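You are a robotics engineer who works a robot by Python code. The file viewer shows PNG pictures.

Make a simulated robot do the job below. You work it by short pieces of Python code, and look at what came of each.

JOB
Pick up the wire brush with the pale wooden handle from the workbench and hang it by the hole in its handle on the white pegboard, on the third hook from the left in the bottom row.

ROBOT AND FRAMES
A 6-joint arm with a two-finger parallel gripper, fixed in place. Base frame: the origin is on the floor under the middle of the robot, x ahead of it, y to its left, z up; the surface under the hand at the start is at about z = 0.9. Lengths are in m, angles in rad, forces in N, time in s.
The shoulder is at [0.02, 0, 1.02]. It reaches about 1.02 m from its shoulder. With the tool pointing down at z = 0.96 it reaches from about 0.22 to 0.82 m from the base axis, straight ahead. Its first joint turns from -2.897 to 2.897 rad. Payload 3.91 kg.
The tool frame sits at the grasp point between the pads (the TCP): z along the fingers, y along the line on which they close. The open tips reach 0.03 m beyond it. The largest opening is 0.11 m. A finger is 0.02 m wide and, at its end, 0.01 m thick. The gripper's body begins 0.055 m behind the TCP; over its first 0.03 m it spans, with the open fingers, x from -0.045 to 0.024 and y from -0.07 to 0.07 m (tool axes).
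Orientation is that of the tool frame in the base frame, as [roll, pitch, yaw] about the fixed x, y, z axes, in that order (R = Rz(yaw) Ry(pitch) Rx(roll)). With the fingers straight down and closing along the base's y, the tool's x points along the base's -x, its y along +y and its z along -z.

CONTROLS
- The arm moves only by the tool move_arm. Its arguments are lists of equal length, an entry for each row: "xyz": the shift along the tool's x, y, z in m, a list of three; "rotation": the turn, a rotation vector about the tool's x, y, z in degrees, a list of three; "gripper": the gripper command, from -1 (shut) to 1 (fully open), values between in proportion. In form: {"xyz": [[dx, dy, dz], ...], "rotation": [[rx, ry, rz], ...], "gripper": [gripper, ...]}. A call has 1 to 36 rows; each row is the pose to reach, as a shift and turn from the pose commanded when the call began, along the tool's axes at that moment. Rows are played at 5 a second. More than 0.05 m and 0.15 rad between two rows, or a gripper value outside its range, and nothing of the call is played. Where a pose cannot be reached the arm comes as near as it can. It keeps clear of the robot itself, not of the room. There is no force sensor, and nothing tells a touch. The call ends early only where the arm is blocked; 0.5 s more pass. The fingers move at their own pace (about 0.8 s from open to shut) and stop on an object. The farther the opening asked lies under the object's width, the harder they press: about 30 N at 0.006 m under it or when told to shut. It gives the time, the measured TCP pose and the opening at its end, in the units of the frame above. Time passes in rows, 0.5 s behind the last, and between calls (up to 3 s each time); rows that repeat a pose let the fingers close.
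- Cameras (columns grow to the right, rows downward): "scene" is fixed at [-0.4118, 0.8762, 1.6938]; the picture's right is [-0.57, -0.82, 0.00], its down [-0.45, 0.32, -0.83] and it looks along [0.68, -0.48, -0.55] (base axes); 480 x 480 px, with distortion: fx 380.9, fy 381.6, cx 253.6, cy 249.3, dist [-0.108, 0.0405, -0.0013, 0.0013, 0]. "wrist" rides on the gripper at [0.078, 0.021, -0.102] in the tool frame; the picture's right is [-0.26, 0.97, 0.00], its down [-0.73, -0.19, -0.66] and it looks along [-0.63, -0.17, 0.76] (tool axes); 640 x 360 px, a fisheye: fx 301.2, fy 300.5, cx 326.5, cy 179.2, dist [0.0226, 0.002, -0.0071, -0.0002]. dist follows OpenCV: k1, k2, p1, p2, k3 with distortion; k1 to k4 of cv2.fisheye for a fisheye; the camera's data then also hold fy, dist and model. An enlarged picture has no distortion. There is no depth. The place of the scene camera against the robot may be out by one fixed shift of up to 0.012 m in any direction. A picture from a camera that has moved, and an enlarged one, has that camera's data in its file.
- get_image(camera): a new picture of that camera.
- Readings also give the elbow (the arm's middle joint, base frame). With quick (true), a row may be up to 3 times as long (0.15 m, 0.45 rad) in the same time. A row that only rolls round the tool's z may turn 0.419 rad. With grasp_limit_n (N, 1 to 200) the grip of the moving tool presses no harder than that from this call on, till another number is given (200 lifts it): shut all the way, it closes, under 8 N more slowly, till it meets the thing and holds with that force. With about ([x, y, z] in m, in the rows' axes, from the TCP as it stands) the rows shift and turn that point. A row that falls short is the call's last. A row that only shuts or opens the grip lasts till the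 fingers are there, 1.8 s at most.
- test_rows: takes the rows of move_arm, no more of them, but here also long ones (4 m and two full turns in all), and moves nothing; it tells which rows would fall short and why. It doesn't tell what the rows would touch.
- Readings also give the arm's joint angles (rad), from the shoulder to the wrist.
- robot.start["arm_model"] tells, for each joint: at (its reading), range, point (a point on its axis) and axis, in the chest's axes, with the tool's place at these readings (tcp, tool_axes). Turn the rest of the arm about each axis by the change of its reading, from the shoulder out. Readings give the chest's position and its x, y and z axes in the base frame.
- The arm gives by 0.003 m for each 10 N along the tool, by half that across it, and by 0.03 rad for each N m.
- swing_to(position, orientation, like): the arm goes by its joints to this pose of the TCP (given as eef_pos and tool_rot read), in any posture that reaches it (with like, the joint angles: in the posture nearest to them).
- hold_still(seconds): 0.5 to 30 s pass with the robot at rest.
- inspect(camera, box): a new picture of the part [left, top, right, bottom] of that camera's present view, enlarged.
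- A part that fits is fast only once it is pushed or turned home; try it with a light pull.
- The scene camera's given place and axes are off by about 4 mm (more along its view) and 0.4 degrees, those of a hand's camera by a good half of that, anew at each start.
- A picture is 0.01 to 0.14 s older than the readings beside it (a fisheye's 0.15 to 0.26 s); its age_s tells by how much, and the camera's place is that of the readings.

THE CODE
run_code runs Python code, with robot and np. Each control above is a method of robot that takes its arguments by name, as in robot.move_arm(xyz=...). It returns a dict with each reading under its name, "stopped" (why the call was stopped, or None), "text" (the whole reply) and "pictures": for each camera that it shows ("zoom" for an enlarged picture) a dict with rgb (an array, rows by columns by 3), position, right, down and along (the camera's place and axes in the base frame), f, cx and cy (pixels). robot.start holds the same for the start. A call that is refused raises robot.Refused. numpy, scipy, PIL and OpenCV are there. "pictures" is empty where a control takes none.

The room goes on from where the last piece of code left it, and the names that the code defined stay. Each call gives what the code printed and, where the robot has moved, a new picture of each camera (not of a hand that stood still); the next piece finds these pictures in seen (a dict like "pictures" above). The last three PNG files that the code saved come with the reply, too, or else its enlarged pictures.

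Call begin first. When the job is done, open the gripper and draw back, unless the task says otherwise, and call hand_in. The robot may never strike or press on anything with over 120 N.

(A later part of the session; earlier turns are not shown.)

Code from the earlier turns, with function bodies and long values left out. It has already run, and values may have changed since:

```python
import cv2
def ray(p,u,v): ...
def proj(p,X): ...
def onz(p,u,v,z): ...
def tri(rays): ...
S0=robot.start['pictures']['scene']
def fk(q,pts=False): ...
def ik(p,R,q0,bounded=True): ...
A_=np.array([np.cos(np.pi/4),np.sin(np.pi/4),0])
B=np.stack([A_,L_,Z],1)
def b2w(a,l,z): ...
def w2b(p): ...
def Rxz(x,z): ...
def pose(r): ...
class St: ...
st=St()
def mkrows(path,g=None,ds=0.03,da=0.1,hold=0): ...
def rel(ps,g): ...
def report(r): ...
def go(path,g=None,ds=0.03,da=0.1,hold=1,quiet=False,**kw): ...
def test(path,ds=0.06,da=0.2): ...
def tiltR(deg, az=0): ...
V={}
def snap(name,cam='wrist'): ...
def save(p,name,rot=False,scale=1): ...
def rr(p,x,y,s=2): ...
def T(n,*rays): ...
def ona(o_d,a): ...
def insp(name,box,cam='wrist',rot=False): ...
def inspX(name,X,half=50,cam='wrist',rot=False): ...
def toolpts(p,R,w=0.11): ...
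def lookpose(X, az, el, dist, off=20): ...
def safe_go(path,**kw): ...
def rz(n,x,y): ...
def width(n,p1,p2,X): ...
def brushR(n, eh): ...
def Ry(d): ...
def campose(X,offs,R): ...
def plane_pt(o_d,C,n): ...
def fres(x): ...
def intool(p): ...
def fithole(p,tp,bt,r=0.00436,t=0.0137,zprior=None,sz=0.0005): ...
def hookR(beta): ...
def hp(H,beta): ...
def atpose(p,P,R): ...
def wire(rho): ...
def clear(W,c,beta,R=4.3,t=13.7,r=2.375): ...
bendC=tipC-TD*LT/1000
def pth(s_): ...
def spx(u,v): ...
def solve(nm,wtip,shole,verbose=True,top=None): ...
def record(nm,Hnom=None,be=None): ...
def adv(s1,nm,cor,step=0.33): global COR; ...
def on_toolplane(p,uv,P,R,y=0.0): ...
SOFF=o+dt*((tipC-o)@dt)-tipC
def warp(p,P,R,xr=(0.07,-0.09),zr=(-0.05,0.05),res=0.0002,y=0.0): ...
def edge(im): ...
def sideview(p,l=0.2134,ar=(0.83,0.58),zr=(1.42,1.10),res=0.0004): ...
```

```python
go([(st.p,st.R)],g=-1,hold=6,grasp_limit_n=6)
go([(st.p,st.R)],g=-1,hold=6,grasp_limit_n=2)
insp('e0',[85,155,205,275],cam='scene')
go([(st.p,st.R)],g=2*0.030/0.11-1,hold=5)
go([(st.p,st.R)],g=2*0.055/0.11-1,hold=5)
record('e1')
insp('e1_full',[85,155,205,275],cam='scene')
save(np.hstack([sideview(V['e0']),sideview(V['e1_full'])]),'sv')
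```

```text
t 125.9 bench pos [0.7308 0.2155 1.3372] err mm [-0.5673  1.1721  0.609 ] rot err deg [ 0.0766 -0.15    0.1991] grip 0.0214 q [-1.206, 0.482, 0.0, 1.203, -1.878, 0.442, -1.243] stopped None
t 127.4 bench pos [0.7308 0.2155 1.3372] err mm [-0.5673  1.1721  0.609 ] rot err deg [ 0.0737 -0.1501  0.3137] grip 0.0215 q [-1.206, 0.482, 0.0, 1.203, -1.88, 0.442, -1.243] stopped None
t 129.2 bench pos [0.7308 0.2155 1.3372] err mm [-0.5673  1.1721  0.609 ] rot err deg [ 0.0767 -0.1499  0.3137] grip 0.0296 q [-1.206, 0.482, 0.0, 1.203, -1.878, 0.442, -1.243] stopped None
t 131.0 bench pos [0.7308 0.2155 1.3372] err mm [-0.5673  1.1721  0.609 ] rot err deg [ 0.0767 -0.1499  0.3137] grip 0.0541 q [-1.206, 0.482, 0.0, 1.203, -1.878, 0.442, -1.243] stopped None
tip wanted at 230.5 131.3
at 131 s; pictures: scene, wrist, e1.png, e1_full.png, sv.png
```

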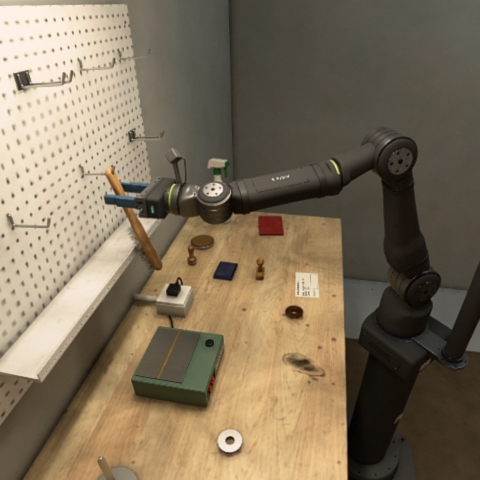

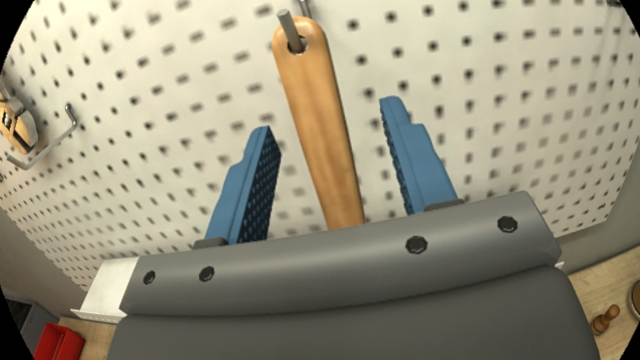

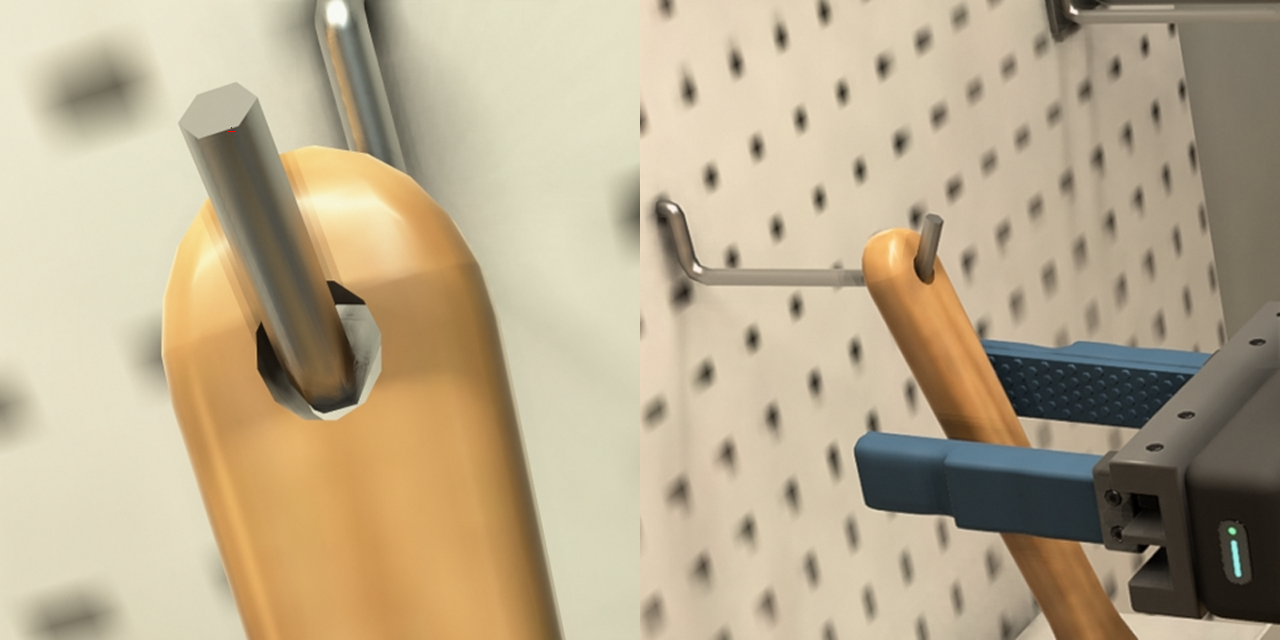

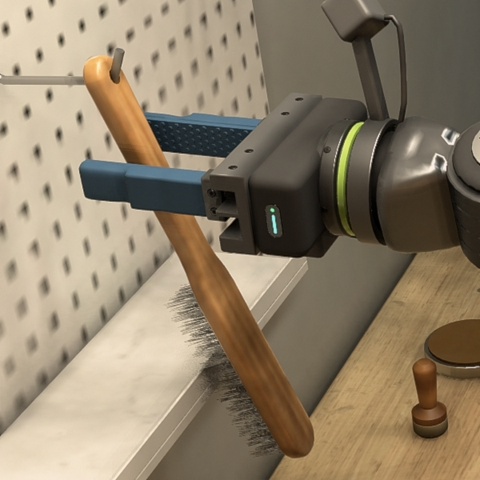

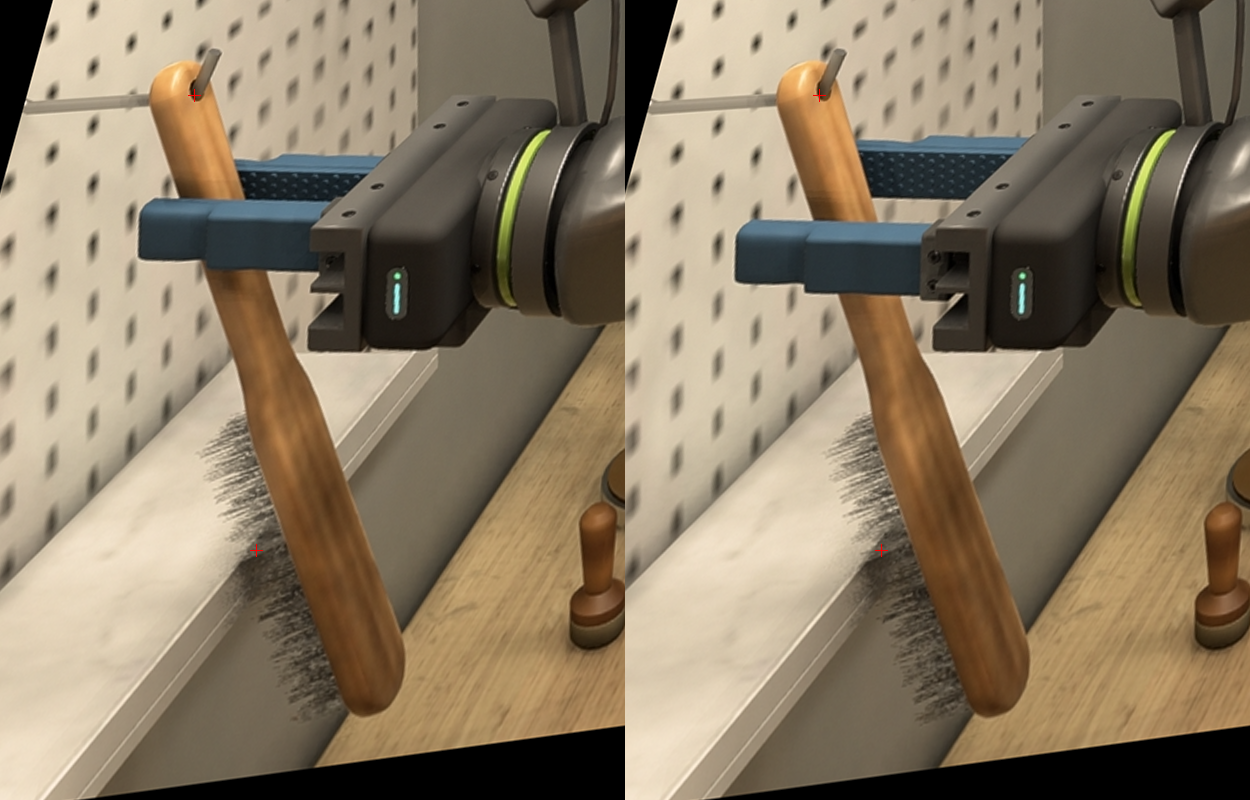

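```python
R_=st.R.copy()
safe_go([(st.p-A_*0.07,R_)],ds=0.01,hold=1)
safe_go([(b2w(0.58,0.215,1.42),R_)],g=1,ds=0.02,hold=3,grasp_limit_n=200)
insp('f0',[85,155,205,275],cam='scene');f0=robot.inspect(camera='scene',box=[98,160,126,188])['pictures']['zoom']
robot.hold_still(seconds=15)
insp('f1',[85,155,205,275],cam='scene');f1=robot.inspect(camera='scene',box=[98,160,126,188])['pictures']['zoom']
save(np.vstack([np.hstack([V['f0']['rgb'],V['f1']['rgb']]),np.hstack([f0['rgb'],f1['rgb']])]),'stay')
s1=robot.get_image(camera='scene')['pictures']['scene']
save(np.hstack([S0['rgb'],s1['rgb']]),'before_after',scale=1.5)
snap('fw');save(V['fw'],'fw',False,2)
```

```text
t 132.8 bench pos [0.6616 0.2163 1.335 ] err mm [ 0.2777  2.0207 -1.591 ] rot err deg [ 0.0675 -0.1504  0.3136] grip 0.0541 q [-1.265, 0.335, 0.0, 1.403, -1.932, 0.515, -1.175] stopped None
t 134.7 bench pos [0.5807 0.217  1.4201] err mm [0.7468 2.0111 0.1   ] rot err deg [ 0.0759 -0.2647  0.1991] grip 0.1099 q [-1.354, 0.14, 0.0, 1.421, -1.604, 0.567, -1.548] stopped None
at 150 s; pictures: scene, wrist, stay.png, before_after.png, fw.png
```

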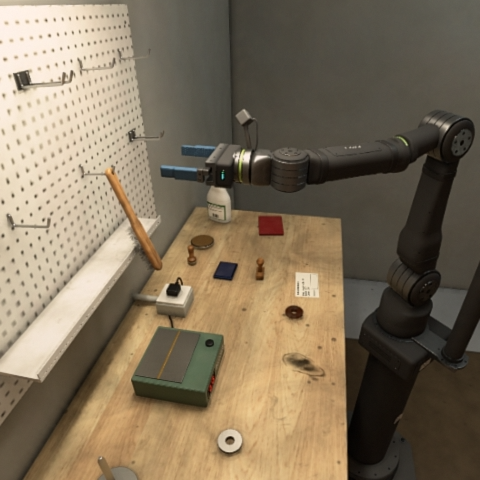

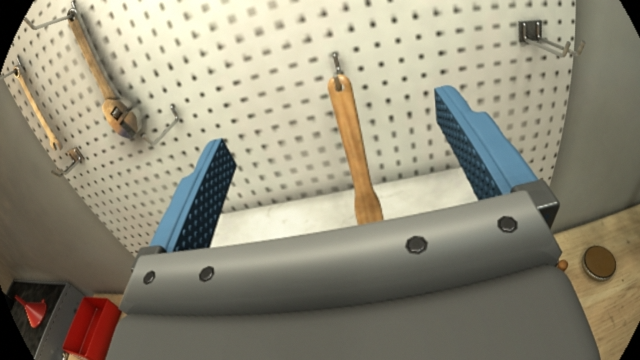

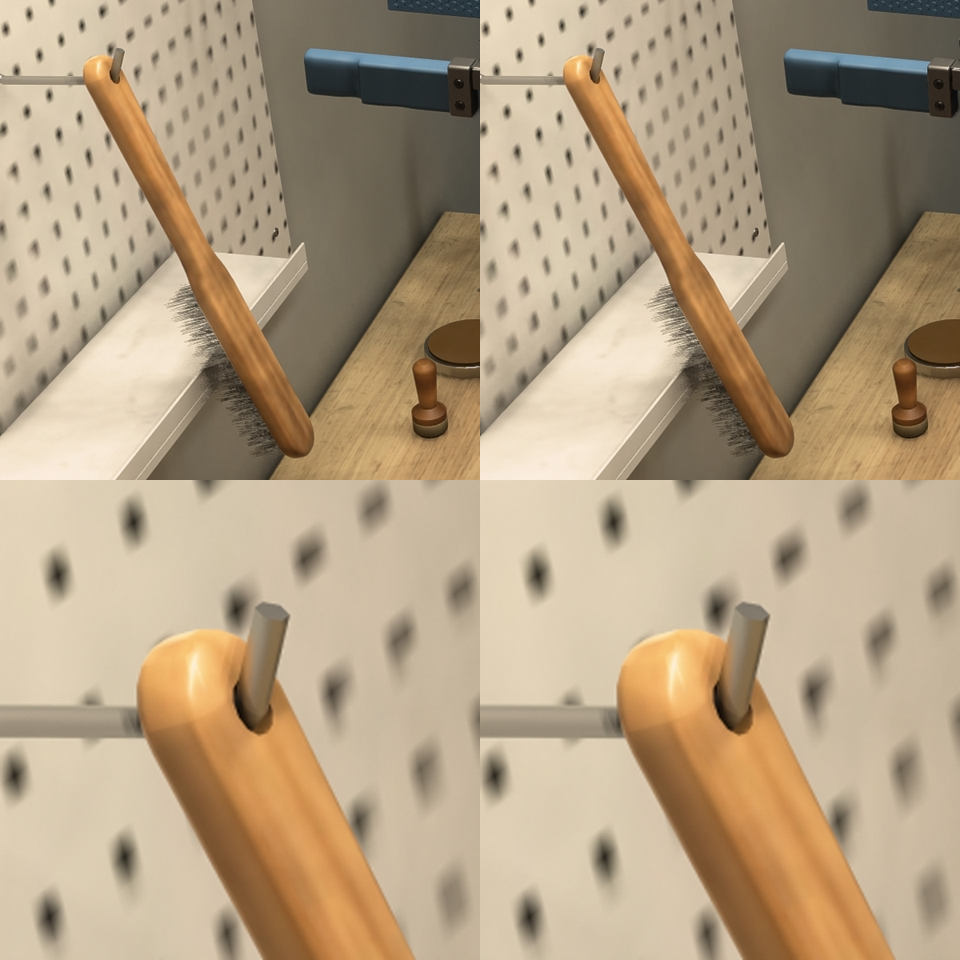

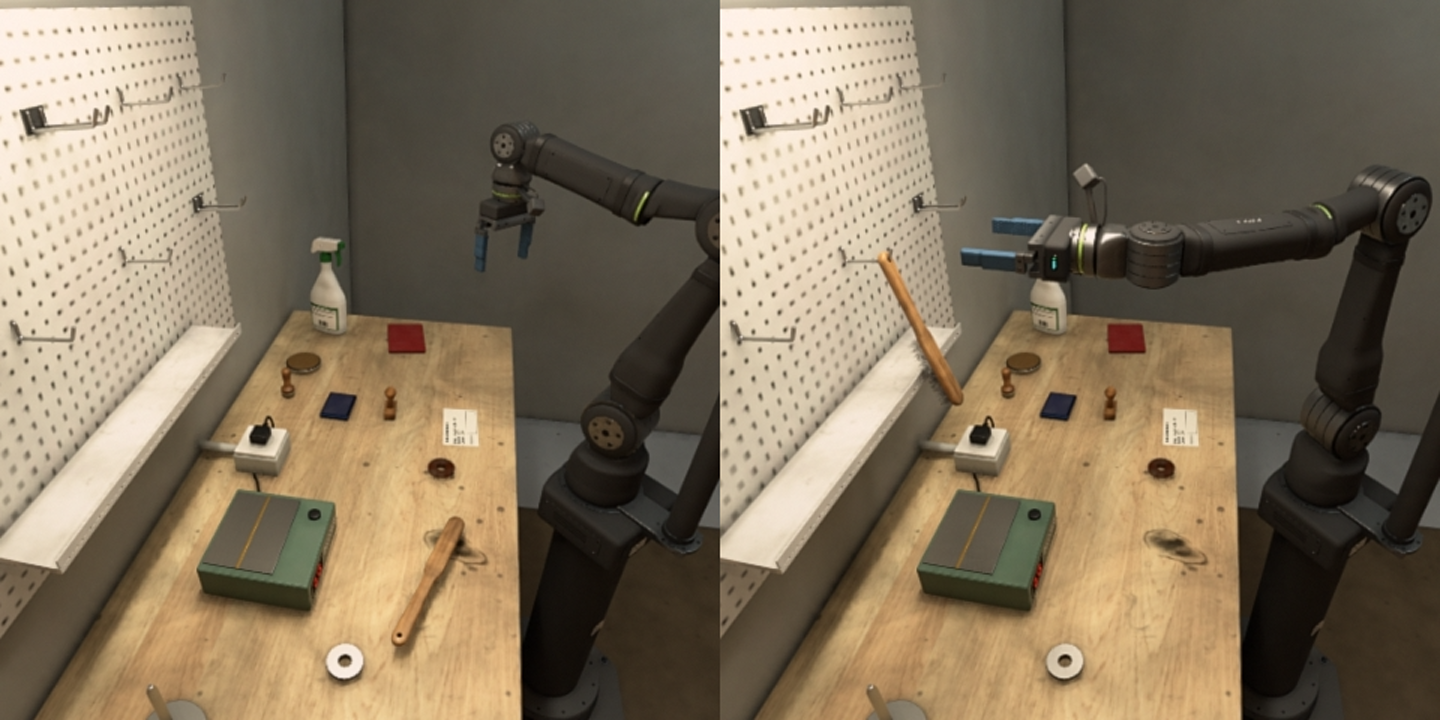

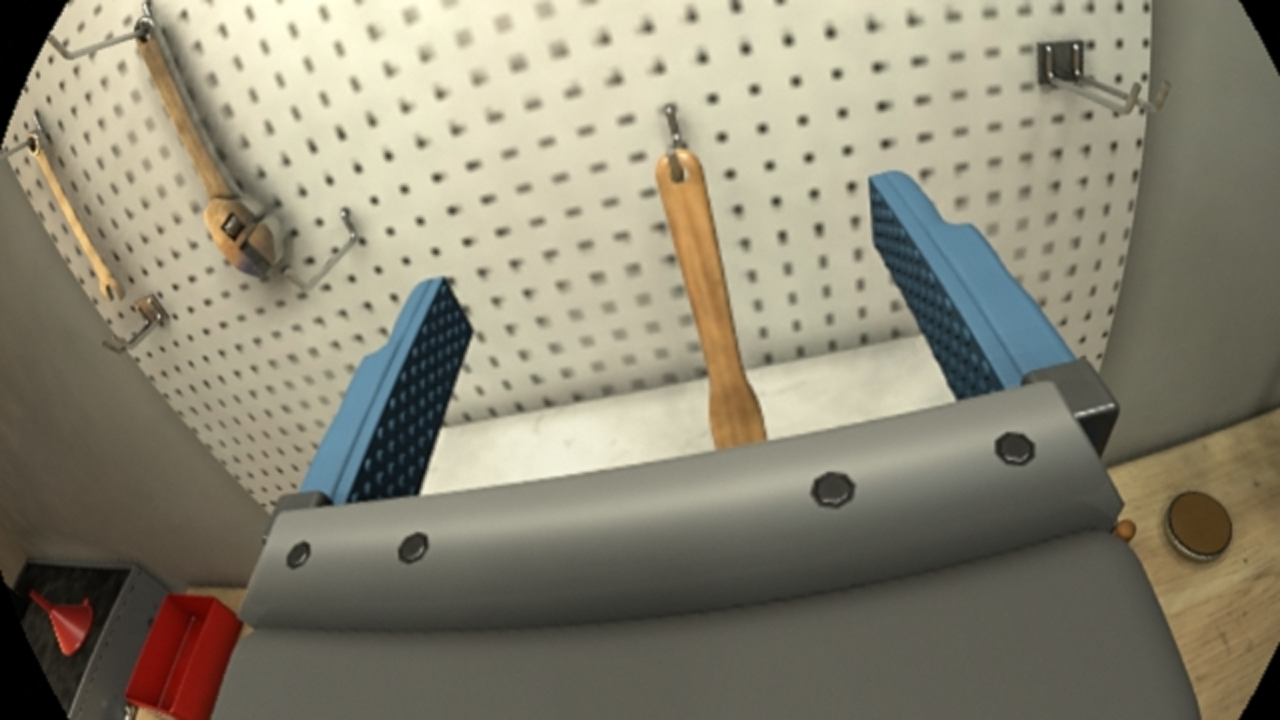

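Request:
hand_in()

```text
Handed in.
```

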